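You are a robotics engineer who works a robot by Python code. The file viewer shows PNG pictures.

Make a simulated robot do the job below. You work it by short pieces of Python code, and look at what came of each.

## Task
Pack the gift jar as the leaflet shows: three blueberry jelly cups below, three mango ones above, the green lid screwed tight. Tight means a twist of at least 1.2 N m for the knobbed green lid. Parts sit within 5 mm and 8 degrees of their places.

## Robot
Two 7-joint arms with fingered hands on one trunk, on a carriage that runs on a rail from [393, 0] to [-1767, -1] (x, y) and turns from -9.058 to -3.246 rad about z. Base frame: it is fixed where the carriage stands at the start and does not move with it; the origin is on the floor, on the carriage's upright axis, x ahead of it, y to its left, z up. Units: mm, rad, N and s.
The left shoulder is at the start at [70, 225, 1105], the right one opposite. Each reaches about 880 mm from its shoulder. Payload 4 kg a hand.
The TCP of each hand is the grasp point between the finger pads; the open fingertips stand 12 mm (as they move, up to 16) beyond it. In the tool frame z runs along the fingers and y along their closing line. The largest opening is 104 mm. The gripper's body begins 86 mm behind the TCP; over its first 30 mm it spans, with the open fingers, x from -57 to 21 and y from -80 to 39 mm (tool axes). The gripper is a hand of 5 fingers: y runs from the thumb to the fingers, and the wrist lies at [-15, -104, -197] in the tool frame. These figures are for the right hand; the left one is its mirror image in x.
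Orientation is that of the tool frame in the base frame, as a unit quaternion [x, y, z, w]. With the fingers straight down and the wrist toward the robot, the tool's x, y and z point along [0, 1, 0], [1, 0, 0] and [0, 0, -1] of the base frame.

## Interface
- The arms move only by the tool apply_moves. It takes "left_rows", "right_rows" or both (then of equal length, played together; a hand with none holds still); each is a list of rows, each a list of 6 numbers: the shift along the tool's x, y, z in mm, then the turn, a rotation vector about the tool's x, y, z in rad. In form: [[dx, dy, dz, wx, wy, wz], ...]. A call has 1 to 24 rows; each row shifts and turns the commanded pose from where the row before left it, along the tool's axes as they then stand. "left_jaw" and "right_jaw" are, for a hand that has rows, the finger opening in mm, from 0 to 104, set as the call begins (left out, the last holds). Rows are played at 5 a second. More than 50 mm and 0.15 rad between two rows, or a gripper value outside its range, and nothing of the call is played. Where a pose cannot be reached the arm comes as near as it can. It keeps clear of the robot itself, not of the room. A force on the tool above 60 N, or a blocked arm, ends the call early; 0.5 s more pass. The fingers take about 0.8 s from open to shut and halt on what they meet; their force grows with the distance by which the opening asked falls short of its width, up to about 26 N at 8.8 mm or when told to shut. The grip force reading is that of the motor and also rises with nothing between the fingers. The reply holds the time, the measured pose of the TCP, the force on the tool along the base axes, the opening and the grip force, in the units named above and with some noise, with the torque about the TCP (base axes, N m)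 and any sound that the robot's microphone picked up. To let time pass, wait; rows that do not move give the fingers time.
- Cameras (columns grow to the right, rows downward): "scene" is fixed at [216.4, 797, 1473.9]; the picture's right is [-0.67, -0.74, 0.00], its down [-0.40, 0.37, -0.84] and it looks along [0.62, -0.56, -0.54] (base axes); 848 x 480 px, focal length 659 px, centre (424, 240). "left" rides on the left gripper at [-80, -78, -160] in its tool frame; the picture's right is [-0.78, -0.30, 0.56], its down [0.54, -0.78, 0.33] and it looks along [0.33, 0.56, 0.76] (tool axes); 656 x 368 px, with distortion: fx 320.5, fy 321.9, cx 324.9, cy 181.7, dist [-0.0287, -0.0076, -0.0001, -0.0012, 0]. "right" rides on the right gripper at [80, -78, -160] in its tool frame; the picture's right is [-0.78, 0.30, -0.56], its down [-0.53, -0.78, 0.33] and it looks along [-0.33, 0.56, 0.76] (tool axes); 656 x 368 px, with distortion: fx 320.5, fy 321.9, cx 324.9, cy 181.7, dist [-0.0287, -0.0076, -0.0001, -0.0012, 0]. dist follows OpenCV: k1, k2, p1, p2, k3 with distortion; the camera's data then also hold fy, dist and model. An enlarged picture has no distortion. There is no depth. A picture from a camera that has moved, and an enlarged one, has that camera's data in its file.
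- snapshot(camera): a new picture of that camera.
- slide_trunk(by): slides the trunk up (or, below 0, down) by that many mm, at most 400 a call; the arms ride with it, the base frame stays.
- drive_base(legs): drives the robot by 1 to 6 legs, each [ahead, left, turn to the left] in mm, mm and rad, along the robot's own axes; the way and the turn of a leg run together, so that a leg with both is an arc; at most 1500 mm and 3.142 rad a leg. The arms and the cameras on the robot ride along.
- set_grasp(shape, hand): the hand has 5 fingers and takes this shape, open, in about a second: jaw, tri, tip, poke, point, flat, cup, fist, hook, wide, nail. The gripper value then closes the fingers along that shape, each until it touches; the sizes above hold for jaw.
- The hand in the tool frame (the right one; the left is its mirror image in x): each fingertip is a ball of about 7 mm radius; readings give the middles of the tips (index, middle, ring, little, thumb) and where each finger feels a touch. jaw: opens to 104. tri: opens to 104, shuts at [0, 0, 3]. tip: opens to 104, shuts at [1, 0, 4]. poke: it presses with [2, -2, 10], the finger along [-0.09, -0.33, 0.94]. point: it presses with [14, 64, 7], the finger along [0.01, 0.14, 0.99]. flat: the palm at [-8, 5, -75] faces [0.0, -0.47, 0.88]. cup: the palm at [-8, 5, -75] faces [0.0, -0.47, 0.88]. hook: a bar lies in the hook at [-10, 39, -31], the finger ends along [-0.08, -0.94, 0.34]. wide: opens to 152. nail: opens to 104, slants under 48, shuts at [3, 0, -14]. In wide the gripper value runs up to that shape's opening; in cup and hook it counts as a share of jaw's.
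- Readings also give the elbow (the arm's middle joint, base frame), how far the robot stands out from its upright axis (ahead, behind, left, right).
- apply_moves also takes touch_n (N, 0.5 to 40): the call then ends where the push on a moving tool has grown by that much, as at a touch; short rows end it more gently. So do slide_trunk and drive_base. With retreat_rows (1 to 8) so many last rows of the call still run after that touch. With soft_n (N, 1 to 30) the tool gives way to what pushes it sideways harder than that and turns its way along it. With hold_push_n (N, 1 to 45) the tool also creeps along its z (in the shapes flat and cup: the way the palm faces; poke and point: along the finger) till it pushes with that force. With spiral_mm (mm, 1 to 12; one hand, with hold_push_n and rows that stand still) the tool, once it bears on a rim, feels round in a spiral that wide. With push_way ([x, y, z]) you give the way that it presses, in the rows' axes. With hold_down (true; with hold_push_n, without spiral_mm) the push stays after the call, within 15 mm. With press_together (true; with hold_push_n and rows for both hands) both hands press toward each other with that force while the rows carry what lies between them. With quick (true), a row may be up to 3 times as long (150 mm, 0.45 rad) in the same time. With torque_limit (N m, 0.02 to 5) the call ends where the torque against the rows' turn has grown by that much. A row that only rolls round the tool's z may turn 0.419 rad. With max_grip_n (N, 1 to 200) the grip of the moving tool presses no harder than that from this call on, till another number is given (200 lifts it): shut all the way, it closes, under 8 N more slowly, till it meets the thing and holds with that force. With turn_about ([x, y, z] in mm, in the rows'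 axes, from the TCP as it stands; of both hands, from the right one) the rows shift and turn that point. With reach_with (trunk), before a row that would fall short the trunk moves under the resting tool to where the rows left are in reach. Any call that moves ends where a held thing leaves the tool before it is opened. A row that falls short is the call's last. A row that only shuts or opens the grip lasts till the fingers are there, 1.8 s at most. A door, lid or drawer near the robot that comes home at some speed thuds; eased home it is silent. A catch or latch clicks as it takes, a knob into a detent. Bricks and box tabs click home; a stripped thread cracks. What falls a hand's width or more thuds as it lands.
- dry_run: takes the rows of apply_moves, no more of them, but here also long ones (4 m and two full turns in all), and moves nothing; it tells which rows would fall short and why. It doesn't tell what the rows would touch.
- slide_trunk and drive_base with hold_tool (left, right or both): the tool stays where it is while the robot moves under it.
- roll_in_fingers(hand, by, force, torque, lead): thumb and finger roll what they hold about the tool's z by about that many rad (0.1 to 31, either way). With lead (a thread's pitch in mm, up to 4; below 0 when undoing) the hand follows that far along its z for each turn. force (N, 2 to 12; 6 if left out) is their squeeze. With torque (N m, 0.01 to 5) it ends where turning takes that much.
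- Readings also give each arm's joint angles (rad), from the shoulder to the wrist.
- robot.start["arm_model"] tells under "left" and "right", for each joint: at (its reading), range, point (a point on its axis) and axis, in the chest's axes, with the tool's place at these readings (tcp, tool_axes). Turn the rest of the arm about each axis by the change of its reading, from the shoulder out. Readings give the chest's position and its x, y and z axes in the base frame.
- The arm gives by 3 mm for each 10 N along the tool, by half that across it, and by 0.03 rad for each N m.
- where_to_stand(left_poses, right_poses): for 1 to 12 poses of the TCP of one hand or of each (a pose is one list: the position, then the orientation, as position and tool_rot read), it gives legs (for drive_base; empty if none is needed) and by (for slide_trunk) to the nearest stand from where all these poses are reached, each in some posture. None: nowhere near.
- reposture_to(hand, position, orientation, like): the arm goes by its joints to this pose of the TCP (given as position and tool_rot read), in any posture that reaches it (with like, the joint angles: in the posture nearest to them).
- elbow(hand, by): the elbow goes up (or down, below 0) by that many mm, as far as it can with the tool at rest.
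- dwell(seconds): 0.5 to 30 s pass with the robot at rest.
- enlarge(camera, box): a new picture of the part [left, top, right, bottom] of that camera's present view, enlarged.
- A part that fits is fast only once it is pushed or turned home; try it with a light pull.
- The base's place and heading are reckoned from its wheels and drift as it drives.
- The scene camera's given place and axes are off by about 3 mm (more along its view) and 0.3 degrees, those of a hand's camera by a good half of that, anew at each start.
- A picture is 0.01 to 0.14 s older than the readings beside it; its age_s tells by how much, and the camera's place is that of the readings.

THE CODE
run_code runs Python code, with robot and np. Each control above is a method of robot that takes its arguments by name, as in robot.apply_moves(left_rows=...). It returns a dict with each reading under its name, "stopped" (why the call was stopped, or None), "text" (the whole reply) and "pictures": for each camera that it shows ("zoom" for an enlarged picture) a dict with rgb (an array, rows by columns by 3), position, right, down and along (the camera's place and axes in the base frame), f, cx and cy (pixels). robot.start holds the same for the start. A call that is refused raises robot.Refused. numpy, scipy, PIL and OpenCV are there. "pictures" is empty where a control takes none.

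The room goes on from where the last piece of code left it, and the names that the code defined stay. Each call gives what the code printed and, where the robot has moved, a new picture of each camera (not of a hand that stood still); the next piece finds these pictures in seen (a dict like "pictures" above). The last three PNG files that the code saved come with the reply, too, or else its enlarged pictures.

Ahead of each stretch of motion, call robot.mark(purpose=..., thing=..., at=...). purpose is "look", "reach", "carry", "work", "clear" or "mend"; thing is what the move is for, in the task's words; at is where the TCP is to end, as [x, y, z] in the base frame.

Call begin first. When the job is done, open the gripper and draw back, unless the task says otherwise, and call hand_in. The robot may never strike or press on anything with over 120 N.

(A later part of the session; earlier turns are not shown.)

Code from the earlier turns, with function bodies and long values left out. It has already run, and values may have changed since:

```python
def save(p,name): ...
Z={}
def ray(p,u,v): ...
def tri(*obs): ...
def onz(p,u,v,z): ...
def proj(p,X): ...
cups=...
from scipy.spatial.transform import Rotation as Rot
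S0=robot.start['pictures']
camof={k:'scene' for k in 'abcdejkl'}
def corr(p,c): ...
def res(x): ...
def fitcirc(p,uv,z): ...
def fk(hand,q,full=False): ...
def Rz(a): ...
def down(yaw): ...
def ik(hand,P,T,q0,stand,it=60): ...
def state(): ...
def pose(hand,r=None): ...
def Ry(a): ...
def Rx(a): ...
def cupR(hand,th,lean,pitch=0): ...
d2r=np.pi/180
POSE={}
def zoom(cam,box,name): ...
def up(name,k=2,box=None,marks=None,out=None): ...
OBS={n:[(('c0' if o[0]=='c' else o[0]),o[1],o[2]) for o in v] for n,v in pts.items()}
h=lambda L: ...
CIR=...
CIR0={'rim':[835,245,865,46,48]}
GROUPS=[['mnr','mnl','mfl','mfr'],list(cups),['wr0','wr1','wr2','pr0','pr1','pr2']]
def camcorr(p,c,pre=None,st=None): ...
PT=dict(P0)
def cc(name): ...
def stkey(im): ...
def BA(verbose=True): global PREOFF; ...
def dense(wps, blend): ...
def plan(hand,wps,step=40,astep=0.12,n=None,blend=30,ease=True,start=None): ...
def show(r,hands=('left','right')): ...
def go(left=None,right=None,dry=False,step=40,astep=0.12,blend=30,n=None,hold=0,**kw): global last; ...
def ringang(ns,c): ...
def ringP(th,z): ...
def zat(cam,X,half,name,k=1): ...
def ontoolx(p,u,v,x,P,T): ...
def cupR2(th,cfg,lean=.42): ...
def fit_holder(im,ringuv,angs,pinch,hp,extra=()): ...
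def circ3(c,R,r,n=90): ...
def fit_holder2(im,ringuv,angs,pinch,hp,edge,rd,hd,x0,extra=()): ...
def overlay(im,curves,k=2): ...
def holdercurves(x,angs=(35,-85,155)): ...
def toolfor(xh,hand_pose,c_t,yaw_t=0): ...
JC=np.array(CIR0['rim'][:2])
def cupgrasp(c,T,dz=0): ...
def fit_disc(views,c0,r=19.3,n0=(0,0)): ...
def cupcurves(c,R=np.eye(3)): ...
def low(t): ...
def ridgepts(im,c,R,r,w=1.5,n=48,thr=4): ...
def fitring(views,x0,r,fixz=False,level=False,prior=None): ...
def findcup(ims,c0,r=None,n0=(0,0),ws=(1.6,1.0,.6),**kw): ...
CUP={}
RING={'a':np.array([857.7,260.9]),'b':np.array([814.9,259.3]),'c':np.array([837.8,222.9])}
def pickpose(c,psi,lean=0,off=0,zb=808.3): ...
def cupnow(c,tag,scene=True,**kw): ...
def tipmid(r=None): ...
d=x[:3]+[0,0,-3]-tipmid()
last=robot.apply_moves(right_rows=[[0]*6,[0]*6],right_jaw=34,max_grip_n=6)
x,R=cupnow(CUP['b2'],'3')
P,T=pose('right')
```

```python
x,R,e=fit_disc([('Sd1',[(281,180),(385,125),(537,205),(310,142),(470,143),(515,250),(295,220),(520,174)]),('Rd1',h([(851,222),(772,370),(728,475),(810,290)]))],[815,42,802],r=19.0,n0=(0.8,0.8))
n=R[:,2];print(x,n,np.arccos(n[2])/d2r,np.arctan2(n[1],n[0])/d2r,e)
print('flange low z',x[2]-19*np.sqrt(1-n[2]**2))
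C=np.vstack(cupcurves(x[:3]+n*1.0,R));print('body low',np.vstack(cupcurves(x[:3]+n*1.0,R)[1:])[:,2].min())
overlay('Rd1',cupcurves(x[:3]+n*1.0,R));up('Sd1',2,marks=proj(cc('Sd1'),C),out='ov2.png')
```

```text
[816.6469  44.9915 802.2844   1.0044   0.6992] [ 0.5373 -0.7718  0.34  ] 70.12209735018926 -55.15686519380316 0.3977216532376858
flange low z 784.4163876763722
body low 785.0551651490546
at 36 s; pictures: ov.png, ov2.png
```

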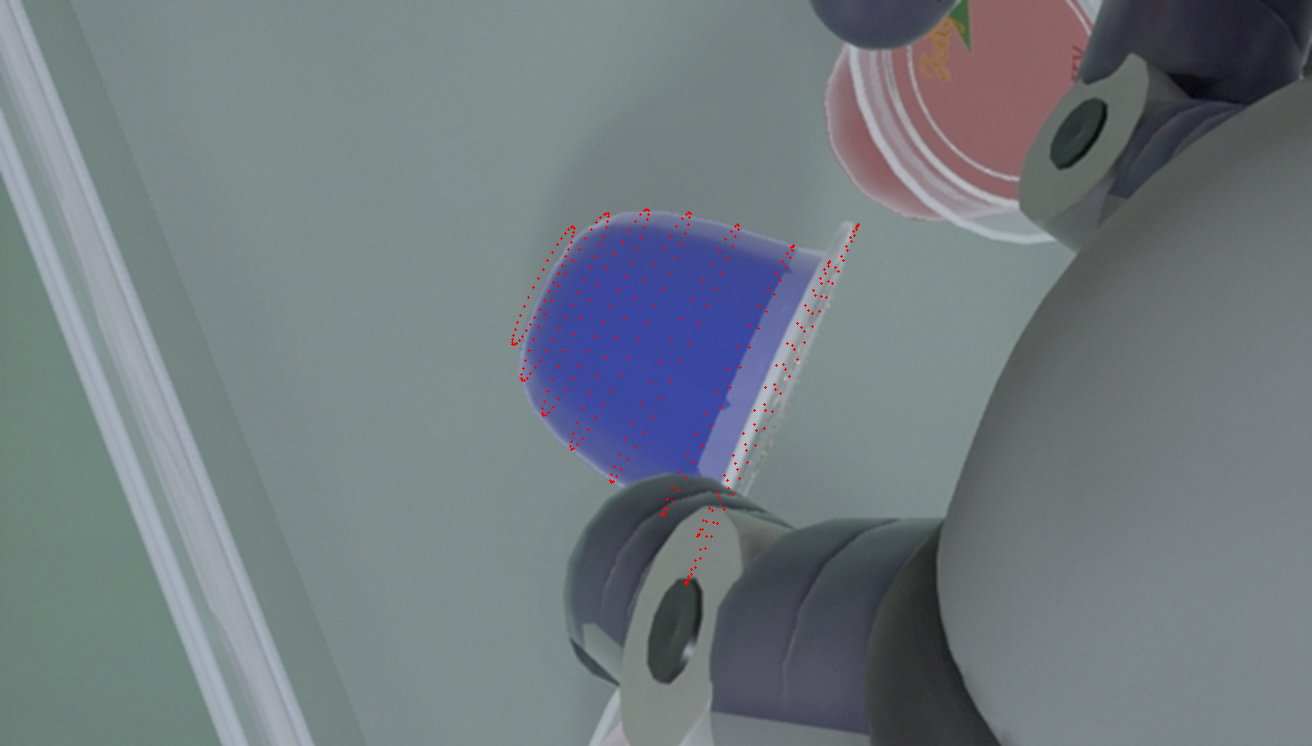

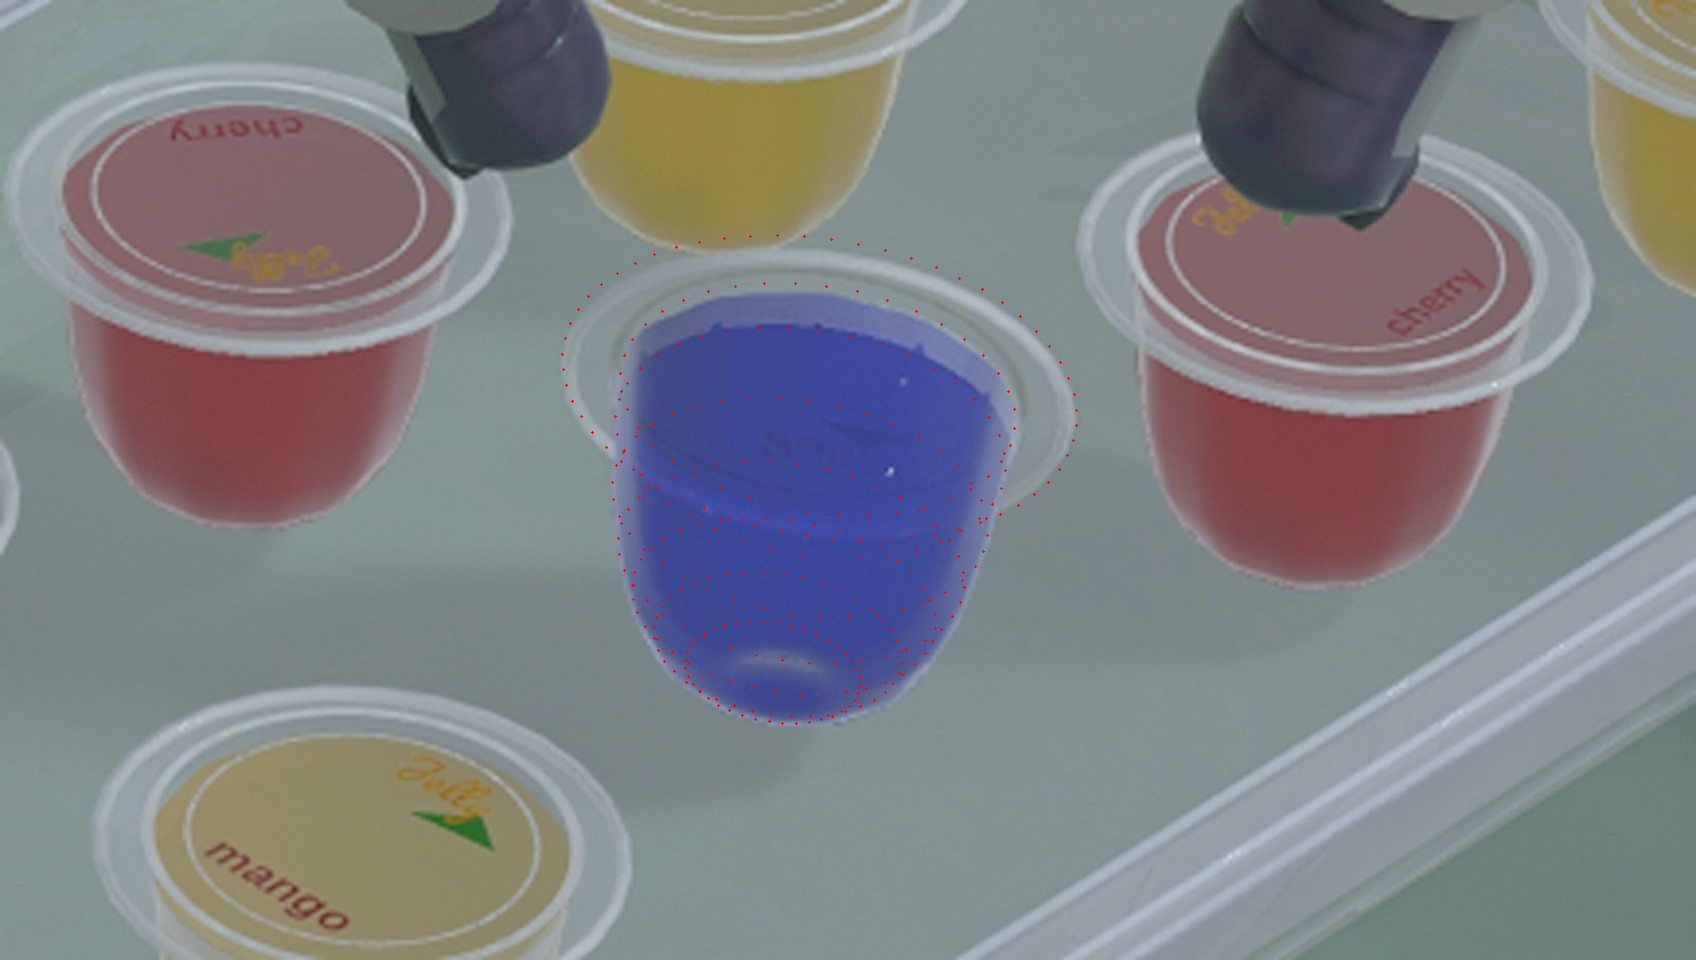

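```python
prof=np.array([(14.8,-1),(14.5,-5),(13.7,-11),(12.7,-16),(11.4,-20),(9.6,-23.3),(7,-26)]);pr=np.vstack([prof,[(19,-1)]])
cL=x[:3]+n*1.0;tilt=np.arccos(n[2]);u=np.array([n[0],n[1],0]);u/=np.linalg.norm(u);zf=784.8
def lowb(t):
    q=np.c_[prof[:,0]*np.cos(t)+prof[:,1]*np.sin(t),-prof[:,0]*np.sin(t)+prof[:,1]*np.cos(t)];return q[np.argmin(q[:,1])]
cu=0.;path=[];ts=np.linspace(tilt,8*d2r,125)
for a,b in zip(ts,ts[1:]):
    cu+=lowb(a)[1]*(a-b);cz=zf-lowb(b)[1];s=-(11-7.5*(tilt-b));rb=np.interp(b/d2r,[30,70],[9.6,7.8])
    path.append((b/d2r,cu+s*np.cos(b)+rb*np.sin(b),cz-s*np.sin(b)+rb*np.cos(b),cu,cz))
W=[cL*[1,1,0]+u*p[1]+[0,0,p[2]] for p in path]
for p,w in list(zip(path,W))[::12]: print(np.round(p,1),w.round(1))
psi=np.arctan2(u[1],u[0])+np.pi/2;T=down(psi)@Rx(-0.02);B0=np.array([0.2,0,3.6])
st=W[0]+u*4.5-T@B0
robot.mark(purpose='mend',thing='blueberry jelly cup',at=st.round(1).tolist())
r=go(right=[(st+u*2+[0,0,22],T),(st,T)],right_jaw=1,step=10,blend=6)
zat('scene',[808,52,806],40,'Sd2')
```

```text
[ 69.6   3.4 815.4  -0.2 802.5] [819.1  41.5 815.4]
[ 63.6   0.7 816.6  -2.1 803.9] [817.6  43.7 816.6]
[ 57.6  -2.1 817.8  -4.1 805.4] [816.   46.  817.8]
[ 51.6  -4.9 818.9  -6.4 806.8] [814.4  48.3 818.9]
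[ 45.6  -7.8 819.8  -8.7 808. ] [812.7  50.7 819.8]
[ 39.6 -10.8 820.8 -11.2 809.3] [811.   53.1 820.8]
[ 33.6 -13.8 821.6 -13.9 810.3] [809.3  55.6 821.6]
[ 27.5 -17.  822.1 -16.6 811.1] [807.5  58.1 822.1]
[ 21.5 -20.2 822.2 -19.4 811.6] [805.7  60.8 822.2]
[ 15.5 -23.3 822.  -22.2 811.7] [803.9  63.4 822. ]
[  9.5 -26.4 821.6 -25.  811.6] [802.1  65.9 821.6]
t 38.0 stopped None
right pos [823.6, 37.3, 816.7] F [0.4, 0.6, 0.1] M [0.0, -0.02, 0.02] gap 0.0 grip 5.9 q [1.592, 0.7, -1.913, 2.131, -2.403, 1.038, -1.798] tips [2.8, 3.3, 3.6] [-0.4, -8.1, 3.0]
  > right joints allow a turn about the tool's z of: [5.411, -0.698]
right miss [ 1.9 -0.3 -2.3] [-0.004  0.01   0.002]
at 38 s; pictures: scene, right, Sd2.png
```

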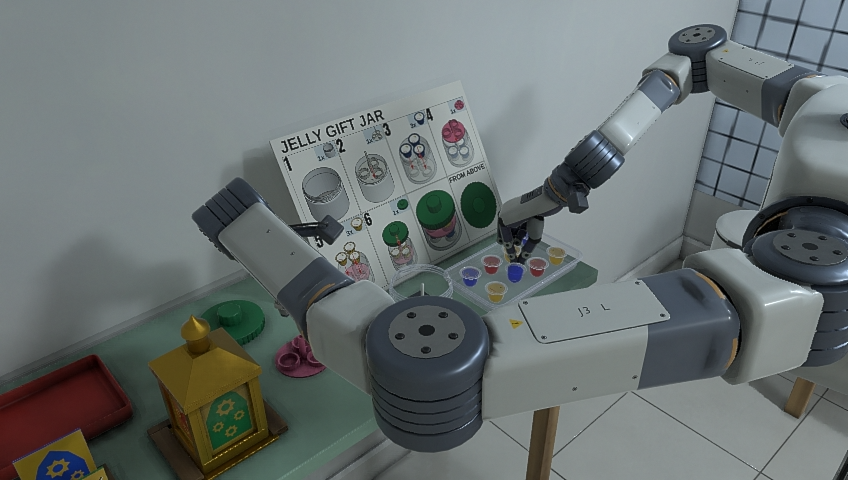

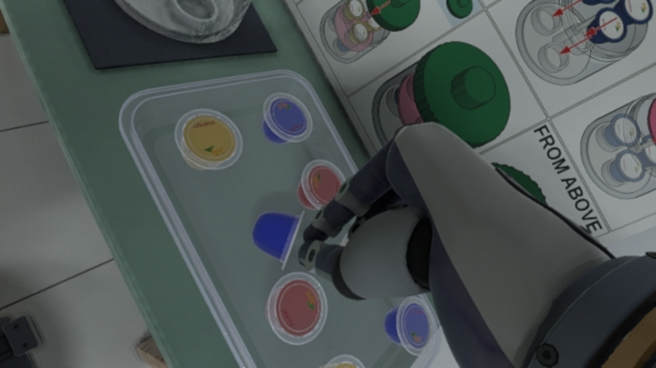

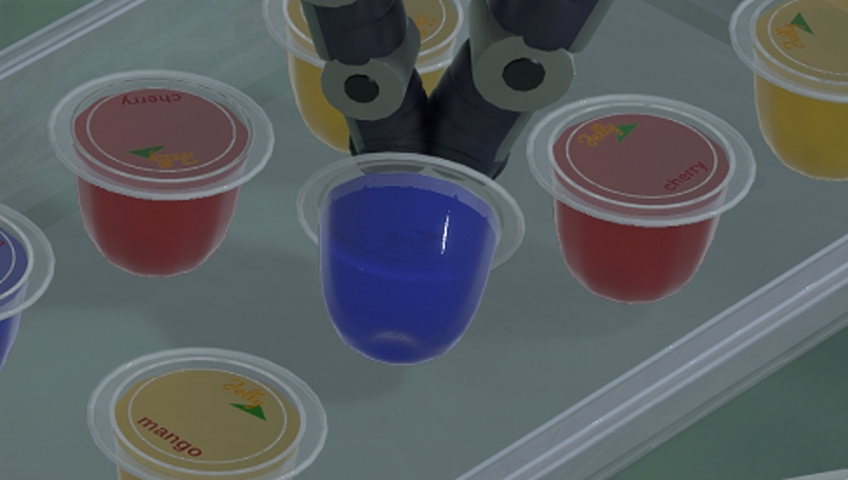

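```python
def camT(p): return np.array(p['position'],float),np.array([p['right'],p['down'],p['along']]).T
TC={}
for hd in('left','right'):
    P_,T_=pose(hd,robot.start);c_,A_=camT(S0[hd]);TC[hd]=(T_.T@(c_-P_),T_.T@A_)
def posecam(hd):
    c_,A_=camT(robot.snapshot(camera=hd)['pictures'][hd]);T_=A_@TC[hd][1].T;return c_-T_@TC[hd][0],T_
print(pose('right')[0],[posecam('right')[0].round(1) for _ in range(3)],pose('left')[0],posecam('left')[0].round(1))
```

```text
[823.6  37.3 816.7] [array([821.1,  37.4, 818.3]), array([821.1,  37.4, 818.3]), array([821.1,  37.4, 818.3])] [895.1 448.8 901.3] [896.2 448.9 900.2]
at 38 s; pictures: none, as the robot has not moved
```

```python
pose_read=pose
def pose(hand,r=None): return pose_read(hand,r) if r is not None else posecam(hand)
P,T=pose('right');B0=np.array([0,-0.5,3.6])
pts_=[W[0]+u*3]+[W[i] for i in(0,12,24,36,48,60,72,84,96,104)]+[W[106]+[0,0,5],W[106]+[0,0,16]]
rows=[];Pc=P
for w in pts_: w=w-T@B0;rows.append([*(T.T@(w-Pc)).tolist(),0,0,0]);Pc=w
robot.mark(purpose='mend',thing='blueberry jelly cup',at=Pc.round(1).tolist())
last=robot.apply_moves(right_rows=rows,right_jaw=5);show(last,['right'])
zat('scene',[800,65,806],45,'Sd3');zat('right',[797,72,805],110,'Rd3')
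```

```text
t 41.2 stopped None
right pos [805.2, 63.2, 839.8] F [0.2, -0.1, -0.1] M [-0.01, 0.0, -0.01] gap 6.8 grip 0.0 q [1.618, 0.618, -1.883, 2.149, -2.368, 1.114, -1.742] tips [0.7, 9.0, 3.7] [0.6, -9.4, 3.2]
  > right joints allow a turn about the tool's z of: [5.236, -0.698]
at 41 s; pictures: scene, right, Sd3.png, Rd3.png
```

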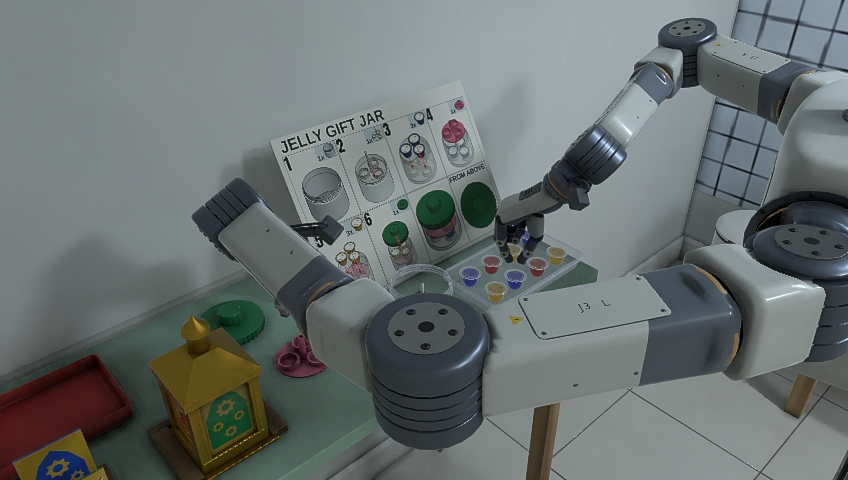

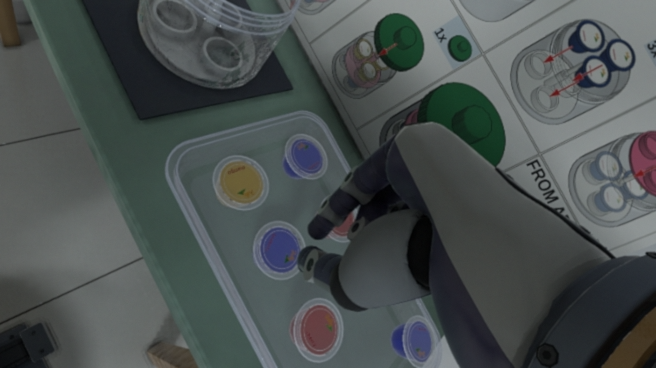

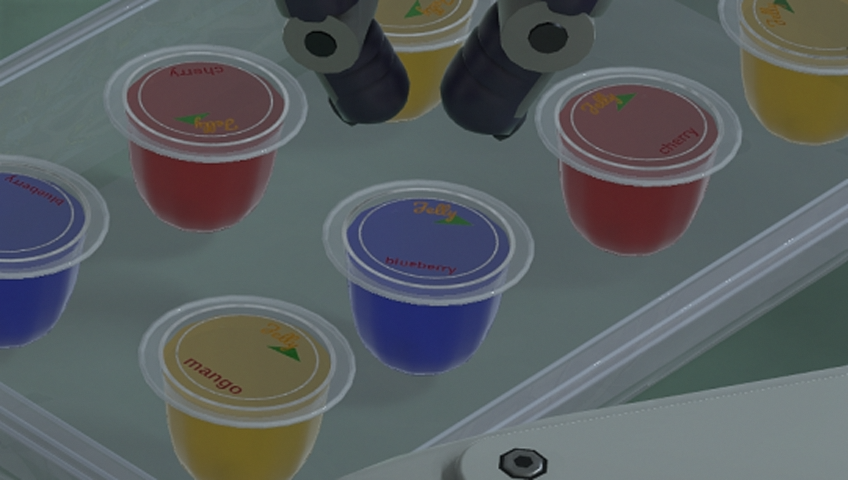

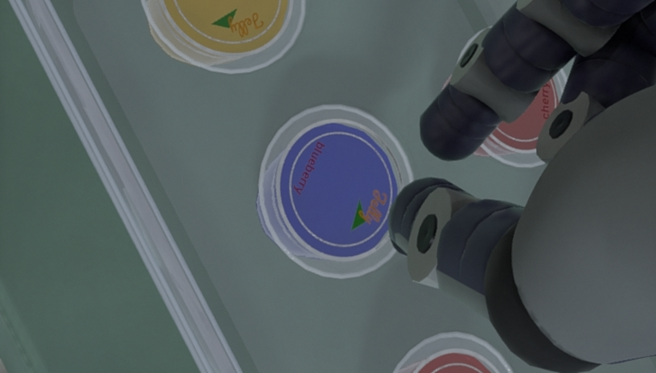

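```python
c0=onz(cc('Sd3'),428,237,811.3);x,R,e,n_=findcup(['Sd3','Rd3'],c0);print(x,e,n_)
x,R,e,n_=findcup(['Sd3','Rd3'],c0,fixz=True,level=True);print(x,e,n_);CUP['b2']=x[:3]
robot.mark(purpose='reach',thing='blueberry jelly cup',at=[*CUP['b2'][:2].round(1),813])
last=robot.set_grasp(shape='tri',hand='right');print(last['right_fingertips'])
T=down(40*d2r)
r=go(right=[(np.array([*CUP['b2'][:2],826]),T)],right_jaw=46,n=4,hold=2);print(last['right_fingertips'],pose('right')[0])
x,R=cupnow(CUP['b2'],'4')
```

```text
[795.5132  70.5094 812.6436  -0.0203  -0.0288] 0.13 [46, 48]
[796.316   69.9955 811.3107   0.      -0.    ] 0.35 [35, 48]
[[6.9, 56.0, 3.3], [-9.6, 53.2, 4.9], [-25.1, -7.0, -55.3], [-36.2, -8.5, -61.6], [-0.6, -58.0, 1.9]]
t 44.0 stopped None
right pos [799.0, 70.6, 826.1] F [0.9, -0.2, 0.7] M [0.04, -0.01, 0.0] gap 44.6 grip 0.1 q [1.595, 0.607, -1.902, 2.135, -2.386, 1.054, -1.801] tips [8.6, 29.5, 3.5] [0.0, -29.8, 3.0]
  > left_mean force: [0.18, 0.02, 0.1]
  > right_mean force: [0.08, -0.05, -0.39]
  > right joints allow a turn about the tool's z of: [5.411, -0.698]
right miss [0.4 1.6 0.5] [-0.    -0.004 -0.005]
[[8.6, 29.5, 3.5], [-9.1, 29.1, 3.9], [-25.1, -7.0, -55.3], [-35.4, -8.0, -61.2], [0.0, -29.8, 3.0]] [796.6922  71.5968 826.4833]
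cup [795.5  69.8 812.1] tilt [-1.8  0.7] 0.17 [48, 36] tips [[813.9, 97.1, 823.0], [773.8, 52.6, 823.4]] cup-mid [  1.6  -5.  -11.1]
at 44 s; pictures: scene, right, Rc4.png, Sc4.png
```

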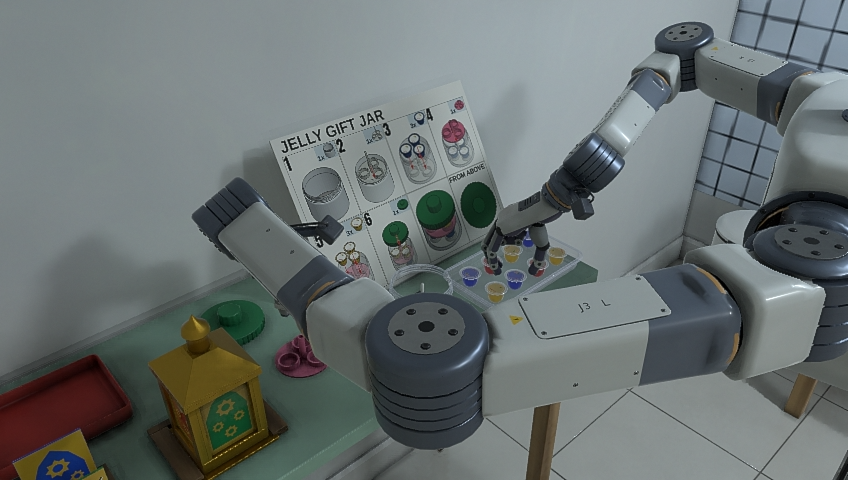

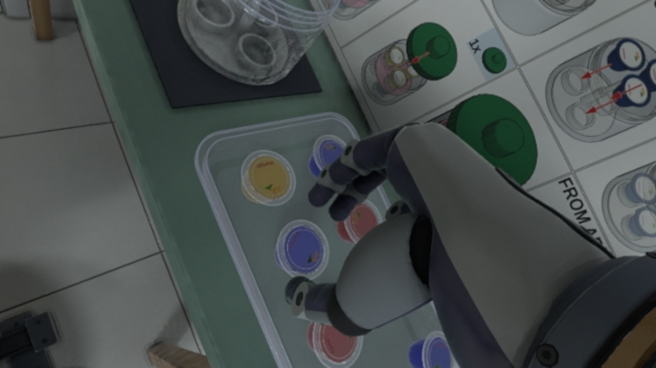

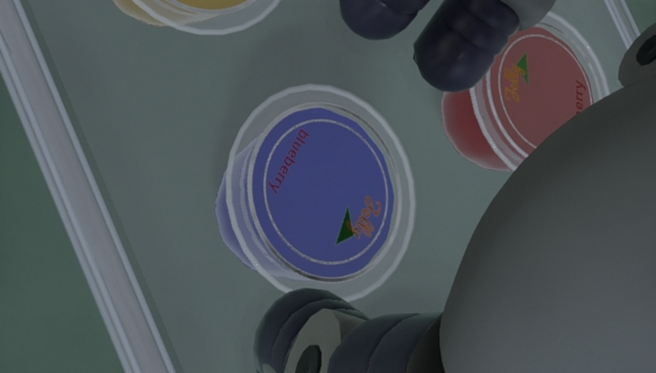

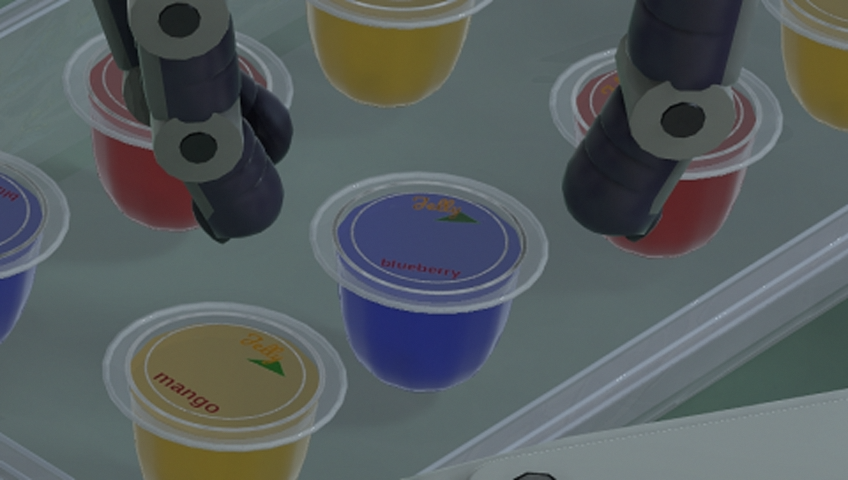

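```python
for nm,p in(('reply',last['pictures'].get('right')),('seen',seen.get('right')),('zoom',Z['Rc4']),('now',robot.snapshot(camera='right')['pictures']['right'])):
    if p is None: print(nm,None);continue
    c_,A_=camT(p);T_=A_@TC['right'][1].T;print(nm,(c_-T_@TC['right'][0]).round(1),Rot.from_matrix(T_@down(40*d2r).T).as_rotvec().round(4))
P,T=pose('right',last);print(P,Rot.from_matrix(T@down(40*d2r).T).as_rotvec().round(4),TC['right'][0],last['chest position'])
for nm,(P,T) in(('read',pose('right',last)),('cam',pose('right'))):
    print(nm,proj(cc('Sc4'),[P+T@np.array(last['right_fingertips'][i]) for i in(0,1,4)]).round(0).tolist())
```

```text
reply None
seen [796.7  71.6 826.5] [-0.0004 -0.0038 -0.0049]
zoom [796.7  71.6 826.5] [-0.0004 -0.0038 -0.0049]
now [796.7  71.6 826.5] [-0.0004 -0.0038 -0.0049]
[799.   70.6 826.1] [ 0.0011 -0.0071 -0.0054] [  77.5493  -77.8    -159.42  ] [327.6, -0.0, 1113.2]
read [[230.0, 192.0], [238.0, 132.0], [604.0, 190.0]]
cam [[236.0, 200.0], [244.0, 139.0], [612.0, 197.0]]
at 44 s; pictures: none, as the robot has not moved
```

```python
last=robot.dwell(seconds=0.5)
for hd in('right','left'):
    P,T=pose(hd,last);P2,T2=pose(hd);print(hd,P,P2.round(1),(T.T@(P-P2)).round(1),Rot.from_matrix(T2.T@T).as_rotvec().round(4))
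print(last['right_fingertips'],last['chest position'])
for k,(P,T) in POSE.items():
    c_,A_=camT(Z[k]);hd=camof[k];T_=A_@TC[hd][1].T
    if k in('L1w','R1c','L2w','R2h','L3w','L4w','L5w','L6w','L7','R3','R4','R6','R7','R8','Rc1','Rc2','Rc3','Rd1'): print(k,(T.T@(P-(c_-T_@TC[hd][0]))).round(1),Rot.from_matrix(T_.T@T).as_rotvec().round(4))
```

```text
right [799.1  70.6 826.2] [796.7  71.6 826.5] [-2.3  1.2  0.3] [-0.0035 -0.001   0.0004]
left [895.1 448.8 901.3] [896.2 448.9 900.2] [-0.8 -0.8 -1.1] [-0.0007 -0.0017  0.002 ]
[[8.6, 29.5, 3.5], [-9.1, 30.3, 4.3], [-25.1, -7.0, -55.3], [-37.4, -7.8, -62.5], [0.5, -30.3, 2.4]] [327.6, 0.1, 1113.2]
L1w [0.1 0.4 0.1] [-0.0017  0.0002 -0.0002]
R1c [-2.8  0.7  0.1] [0.0002 0.0045 0.0005]
L2w [ 0.4  0.2 -0.3] [-0.0025  0.0003  0.0005]
R2h [-1.2 -0.2  1.3] [-0.0001  0.003   0.001 ]
L3w [ 0.5 -0.9 -0. ] [-0.0022 -0.0002 -0.0031]
L4w [ 0.1  0.2 -0. ] [-0.0036  0.0004 -0.0009]
L5w [-1.   1.   0.2] [ 0.0009 -0.0011  0.0018]
L6w [0.6 0.  0.3] [-0.0015  0.0017  0.0005]
R3 [-0.5 -0.3  0.9] [ 0.0007  0.0039 -0.0044]
L7 [ 0.4 -1.4 -0.5] [-0.0027  0.0009  0.0025]
R4 [-1.3  0.1  1.3] [-0.001   0.0036 -0.0011]
R6 [-1.4  0.3  1.3] [-0.0019  0.0049 -0.0009]
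R7 [-2.1  0.3 -0.5] [0.0001 0.0054 0.0006]
R8 [-3.   0.   0.8] [-0.0016  0.0068 -0.0003]
Rc1 [-2.3  0.8  2.3] [-0.001   0.0022  0.0024]
Rc2 [-3.4 -0.6 -1.1] [ 0.0001  0.0046 -0.0005]
Rc3 [-3.4 -0.6 -1.1] [-0.0019  0.0042 -0.0003]
Rd1 [ 0.5 -0.8  0.3] [-0.001   0.0057 -0.0011]
at 45 s; pictures: scene
```

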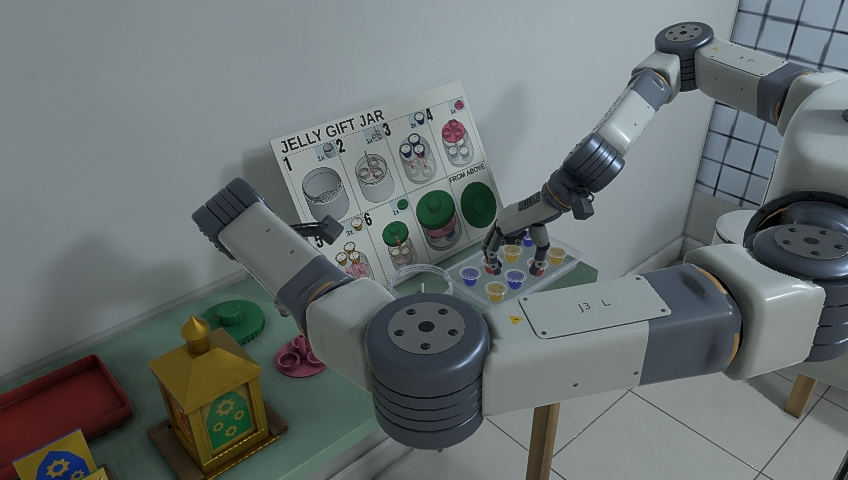

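```python
for hd,ks,t in(('right',['R1c','R2h','R3','R4','R6','R7','R8','Rc1','Rc2','Rc3','Rd1'],[80,-78,-160]),('left',['L1w','L2w','L3w','L4w','L5w','L6w','L7'],[-80,-78,-160])):
    Rs=Rot.from_matrix([POSE[k][1].T@camT(Z[k])[1] for k in ks]).mean().as_matrix()
    ts_=np.mean([POSE[k][1].T@(camT(Z[k])[0]-POSE[k][0]) for k in ks],0);print(hd,ts_.round(1),Rs.T.round(3))
    TC[hd]=(np.array(t,float),Rs)
def poseim(im):
    hd=camof[im];c_,A_=camT(Z[im]);T_=A_@TC[hd][1].T;return c_-T_@TC[hd][0],T_
TOOLOBS=[('R2h',poseim('R2h'),[0.4,29.2,4.2],307,106,0.6),('S2h',poseim('R2h'),[0.4,29.2,4.2],327,285,0.6),
 ('L2w',poseim('L2w'),[0.4,10.4,2.5],238,113,1.0),('L3w',poseim('L3w'),[0.1,22.8,4.0],273.5,86,0.6),('S3w',poseim('L3w'),[0.1,22.8,4.0],380,166,0.6),
 ('Sc1',poseim('Rc1'),[0.2,28.6,3.9],245,185,0.6),('Rc1',poseim('Rc1'),[0.2,28.6,3.9],410,37,0.6),('Sc2',poseim('Rc2'),[0.2,28.6,3.9],237,253,0.6),('Rc2',poseim('Rc2'),[0.2,28.6,3.9],357,37,0.6),
 ('Sc4',poseim('Rc4'),[8.6,29.5,3.5],240,195,0.6)]
def ctr(im,c): return tuple(proj(cc(im),findcup([im],np.array(c,float),fixz=True,level=True)[0][:3])[0])
OBS['b2a']=[(im,*ctr(im,[794.5,66,811.3])) for im in('Sc1','Rc1','Rc2')]
OBS['b2b']=[(im,*ctr(im,[796.3,70,811.3])) for im in('Sc4','Rc4','Rd3')]
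OBS['m2b']=[(im,*ctr(im,[855,12.5,811.3])) for im in('S8','R8')]
GROUPS[1]=list(cups)+['b2a','b2b','m2b']
# the jar moved slightly when the holder went in: separate rims before and after
CIR['rim2']=[c for c in CIR['rim'] if c[0] in('S7','L7')];CIR['rim']=[c for c in CIR['rim'] if c[0] not in('S7','L7')]
CIR['rim2']=[(a,0,b) for a,_,b in CIR['rim2']];CIR0['rim2']=np.array([836.8,247,864.3,46.9])
BA()
```

```text
right [  80.2  -77.7 -159.7] [[-0.775  0.296 -0.558]
 [-0.535 -0.777  0.332]
 [-0.335  0.556  0.761]]
left [ -80.3  -77.4 -160.5] [[-0.776 -0.298  0.556]
 [ 0.536 -0.777  0.332]
 [ 0.333  0.555  0.762]]
cost 65.84838400683545 {'scene': array([-1.8605, -0.8686,  1.1315,  0.0027, -0.006 ,  0.0004]), 'left': array([-0.1334,  0.7776,  3.2145,  0.0003, -0.0009,  0.0018]), 'right': array([-0.1666, -0.7327, -0.5415, -0.0009, -0.0008,  0.0004])} pre [-0.1136 -0.3437 -0.0002]
('mnl', 'h', array([-0.6,  0.7]))
('mfr', 'L6w', array([-0.8, -0.4]))
('wt', 'g', array([-0.2, -1.1]))
('kn', 'g', array([ 0.1, -0.9]))
('kn', 'L1p', array([-0.8, -0.3]))
('wr1', 'g', array([0.8, 0.6]))
('wr1', 'L1w', array([ 0.8, -0.2]))
('pr0', 'g', array([-0.8, -0.7]))
('pr1', 'L1p', array([0.9, 0.6]))
('lf', 'd', array([-0.2, -0.8]))
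('lf', 'h', array([-0.1,  1.3]))
('lf', 'g', array([0.3, 0.9]))
('b3', 'f', array([-0.1,  0.8]))
('m1', 'f', array([-1. ,  0.4]))
('rim', 'L1jar2', 0, array([-0.2,  0.3,  0.7,  0.4, -0.5, -0.3, -0.6]))
('rim', 'L1jar2', 1, array([ 0.3,  0.6,  0.2, -0.3,  0.2, -0.1,  0. ]))
('rim', 'j', 0, array([ 0.2,  0.1, -0.6,  0.8, -0.2]))
('rim', 'j', 1, array([ 0.1,  0.2, -0.7,  0.1, -0.8]))
('rim', 'L2j', 0, array([-0.1,  0.1,  0.1, -0.2, -0.2, -0.5,  0.2]))
('rim', 'L2j', 1, array([ 0. , -0.4,  0.4]))
('rim', 'L5w', 0, array([-0.2, -0. ,  0.1,  0.5,  0.4, -0. ]))
('rim', 'L2j', 2, array([ 0.1,  0.5,  0.5,  0.1, -0. ]))
('rim', 'L6w', 2, array([-0. ,  0.2,  0. , -1. , -1.3,  1. , -0.4]))
('rim2', 'S7', 0, array([-0.4,  0.3,  1. ,  0.2, -0.2, -0.3, -0.1,  0.7,  0.2, -0. , -0.4]))
('rim2', 'L7', 0, array([-0.1,  0.5,  0.6,  0.4,  0. , -0.4, -0.7, -0.6, -0.6]))
('tool', 'R2h', array([-0.2, -0.4]))
('tool', 'S2h', array([-0.1,  0.7]))
('tool', 'L2w', array([-0.6,  0.8]))
('tool', 'L3w', array([-0.2, -0.6]))
('tool', 'S3w', array([-0.6, -0.7]))
('tool', 'Sc1', array([ 1. , -0.5]))
('tool', 'Rc1', array([-0., -0.]))
('tool', 'Sc2', array([-0.1,  1. ]))
('tool', 'Rc2', array([ 0.2, -0. ]))
('tool', 'Sc4', array([-0.2,  0.5]))
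{'mnr': [763.6, 190.9, 782.7], 'mnl': [763.1, 329.6, 783.0], 'mfl': [901.9, 330.3, 782.8], 'mfr': [902.3, 191.0, 783.0], 'wt': [784.3, 398.5, 854.9], 'pt': [897.5, 435.8, 823.7], 'kn': [1036.8, 480.7, 814.1], 'wr0': [782.4, 423.5, 793.0], 'wr1': [764.3, 384.6, 792.9], 'wr2': [807.0, 388.3, 792.9], 'pr0': [897.9, 460.4, 792.9], 'pr1': [875.8, 424.2, 793.0], 'pr2': [918.8, 423.1, 793.0], 'lf': [941.3, 340.3, 785.8], 'b1': [848.7, 123.3, 811.3], 'r1': [848.6, 69.6, 811.3], 'm2': [848.2, 15.5, 811.4], 'b3': [848.1, -38.2, 811.4], 'm1': [788.4, 123.7, 811.5], 'b2': [788.8, 69.5, 811.4], 'r2': [788.6, 15.6, 811.4], 'm3': [788.3, -38.1, 811.3], 'sp': [836.4, 247.8, 862.6], 'b2a': [795.0, 66.0, 811.3], 'b2b': [796.4, 69.8, 811.5], 'm2b': [855.3, 12.4, 811.3]}
{'rim': array([835.7541, 246.5605, 865.877 ,  46.1143,  46.7817,  46.7855]), 'rim2': array([838.7665, 247.4055, 863.3537,  47.1754])}
at 45 s; pictures: none, as the robot has not moved
```

```python
def tips3(r=None):
    r=r or last;P,T=pose('right');return np.array([P+T@np.array(r['right_fingertips'][i]) for i in(0,1,4)])
GP=np.array([-0.1,0.8,3.4])   # flange centre in the tool frame in a three-finger grip
def cupnow(c,tag,scene=True,**kw):
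    zat('right',c,90,'Rc'+tag);ims=['Rc'+tag]
    if scene: zat('scene',c,40,'Sc'+tag);ims.append('Sc'+tag)
    x,R,e,n_=findcup(ims,np.array(c,float),**kw);P,T=pose('right')
    print('cup',x[:3].round(1),'tilt',(x[3:]/d2r).round(1),e,n_,'tips z',tips3()[:,2].round(1),'lid in tool',(T.T@(x[:3]-P)).round(1))
    return x,R
CUP['b2']=PT['b2b'].copy()
T=down(40*d2r)@Rx(-0.02);tg=np.array([*CUP['b2'][:2],809.6])-T@GP
r=go(right=[(tg,T)],n=3)
x,R=cupnow(CUP['b2'],'5')
```

```text
t 45.5 stopped None
right pos [794.9, 67.3, 813.5] F [0.0, -0.2, 0.4] M [-0.02, 0.0, 0.01] gap 45.5 grip 0.0 q [1.562, 0.614, -1.916, 2.14, -2.449, 1.042, -1.784] tips [8.6, 29.5, 3.5] [0.5, -30.3, 2.4]
  > right joints allow a turn about the tool's z of: [5.411, -0.698]
right miss [ 0.2 -0.4  0.6] [-0.001  0.003  0.002]
cup [797.   69.5 811.8] tilt [-1.2 -2.4] 0.18 [48, 46] tips z [810.6 809.8 810.6] lid in tool [-0.3  1.2  1.8]
at 46 s; pictures: scene, right, Rc5.png, Sc5.png
```

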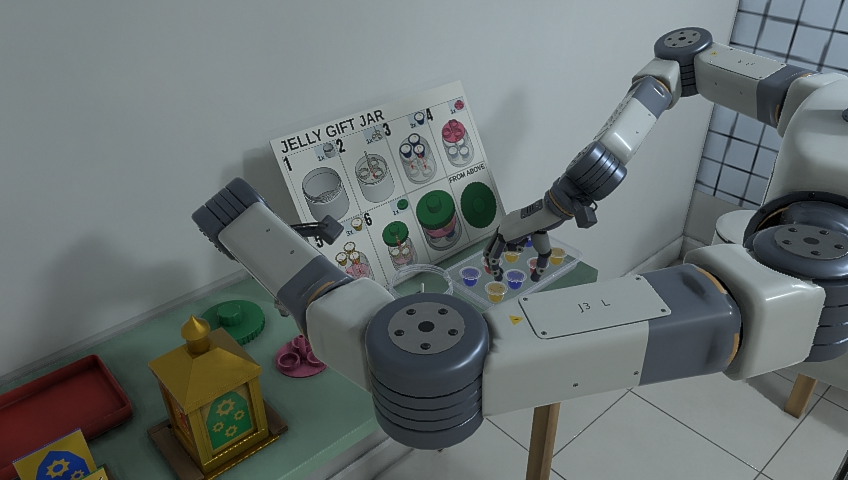

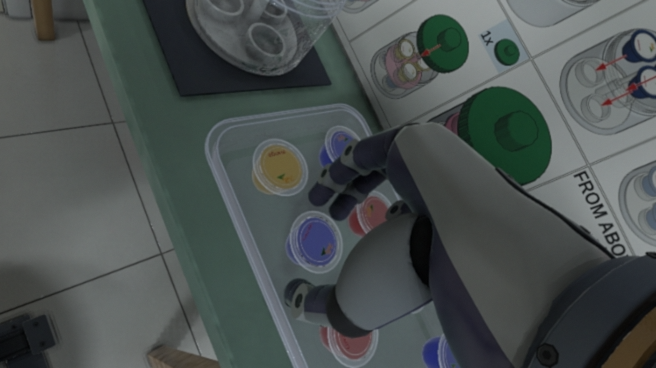

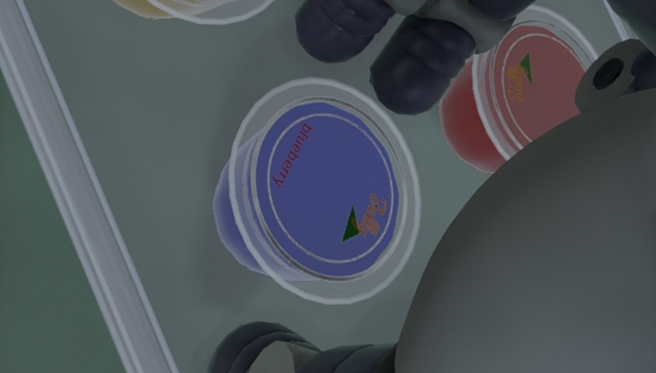

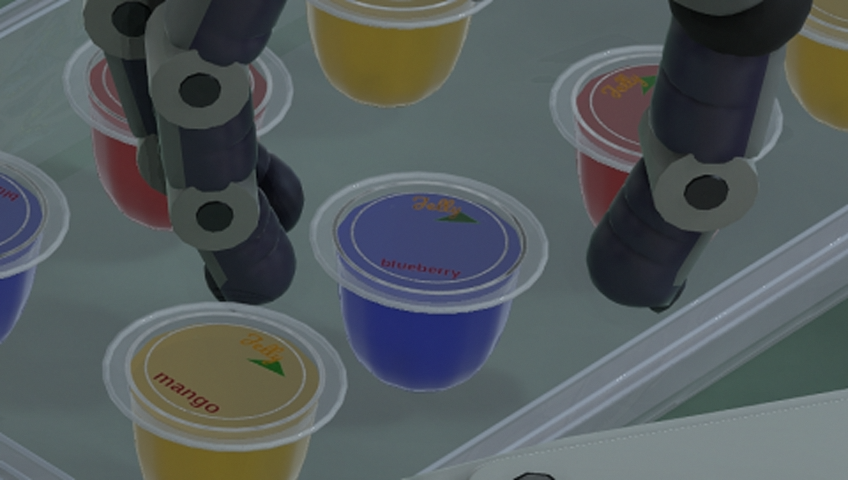

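```python
last=robot.apply_moves(right_rows=[[0,1.0,0.5,0,0,0],[0]*6,[0]*6],right_jaw=32,max_grip_n=3.5);show(last,['right']);print(last['right_fingertips'])
x,R=cupnow(CUP['b2'],'6')
```

```text
t 46.6 stopped None
right pos [795.9, 68.9, 811.6] F [0.2, -0.4, -0.1] M [0.01, -0.03, -0.02] gap 35.6 grip 3.5 q [1.56, 0.613, -1.916, 2.136, -2.45, 1.04, -1.784] tips [8.3, 24.5, 3.1] [0.0, -24.7, 2.7]
  > left_mean force: [0.14, -0.03, -0.11]
  > right_mean force: [-0.01, 0.1, -0.14]
  > right_touch: [[6.5, 18.1, 2.3], [-6.6, 18.2, 4.4], -, -, [1.0, -18.5, 3.1]]
  > right joints allow a turn about the tool's z of: [5.411, -0.698]
[[8.3, 24.5, 3.1], [-9.5, 24.5, 4.5], [-26.0, -6.8, -60.1], [-35.7, -7.8, -66.1], [0.0, -24.7, 2.7]]
cup [795.8  69.2 812.2] tilt [ 0.8 -0.6] 0.15 [48, 45] tips z [808.7 807.3 808.4] lid in tool [ 0.5 -0.7 -0.7]
at 47 s; pictures: scene, right, Rc6.png, Sc6.png
```

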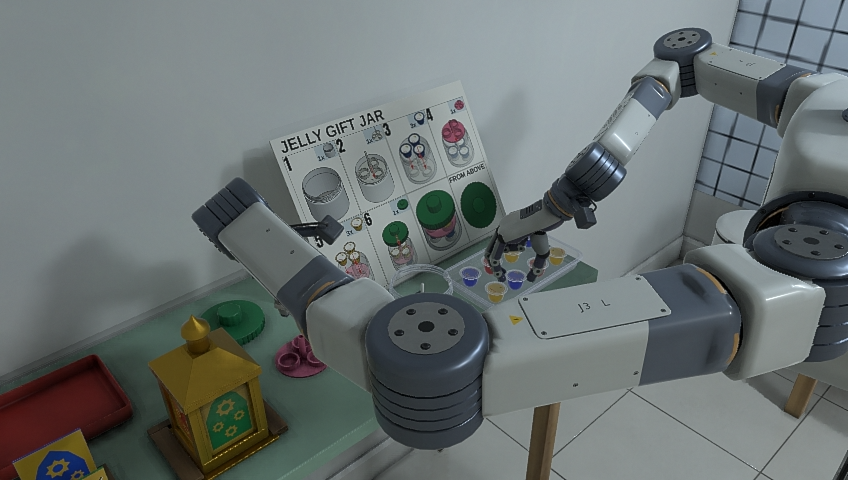

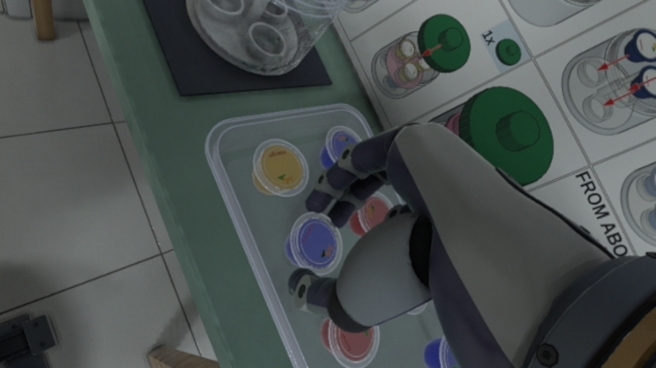

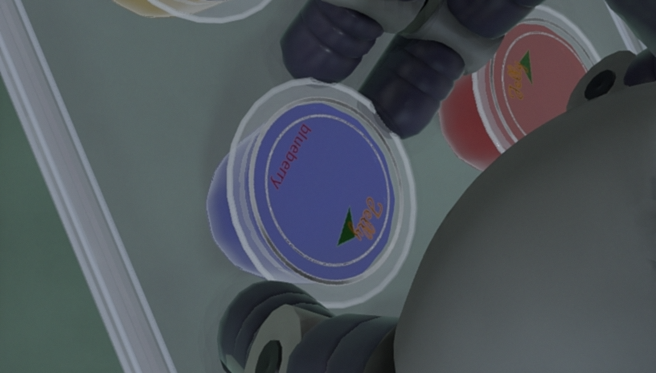

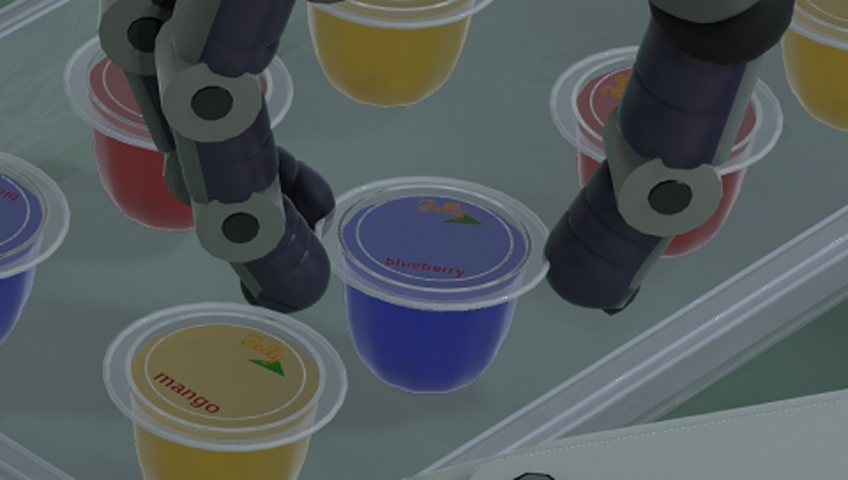

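```python
def lid_in_tool(x):
    P,T=pose('right');return T.T@(x[:3]-P)
LT=lid_in_tool(x);P,T=pose('right');Tg=down(40*d2r)@Rx(-0.02)
tg=np.array([*RING['a'],882.0])-Tg@LT
robot.mark(purpose='carry',thing='blueberry jelly cup',at=tg.round(1).tolist())
r=go(right=[(P+[0,0,45],Tg),([812,140,912],Tg),([tg[0],tg[1],912],Tg),(tg,Tg)],step=30,blend=18,hold=1);print(last['right_fingertips'])
x,R=cupnow([*RING['a'],882],'7')
zat('right',[*JC,835],150,'Rj1',2)
```

```text
t 49.3 stopped None
right pos [858.6, 260.7, 883.2] F [-0.8, -1.3, -0.4] M [-0.04, -0.02, 0.02] gap 35.5 grip 3.9 q [1.651, 0.086, -1.759, 1.494, -2.086, 1.04, -1.998] tips [8.3, 24.5, 3.1] [0.0, -24.7, 2.7]
  > right_touch: [[7.9, 17.7, 3.3], [-7.2, 17.5, 3.8], -, -, [0.7, -18.2, 2.8]]
  > right joints allow a turn about the tool's z of: [1.396, -0.524]
right miss [0.2 0.4 2.5] [ 0.005 -0.001 -0.004]
[[8.3, 24.5, 3.1], [-9.0, 23.3, 4.2], [-24.8, -6.6, -60.8], [-36.5, -6.5, -67.2], [0.0, -24.7, 2.7]]
cup [859.2 260.8 882. ] tilt [-4.  -1.8] 0.2 [40, 34] tips z [881.3 880.1 880.5] lid in tool [-0.8 -0.1  1.8]
at 49 s; pictures: scene, right, Rc7.png, Sc7.png, Rj1.png
```

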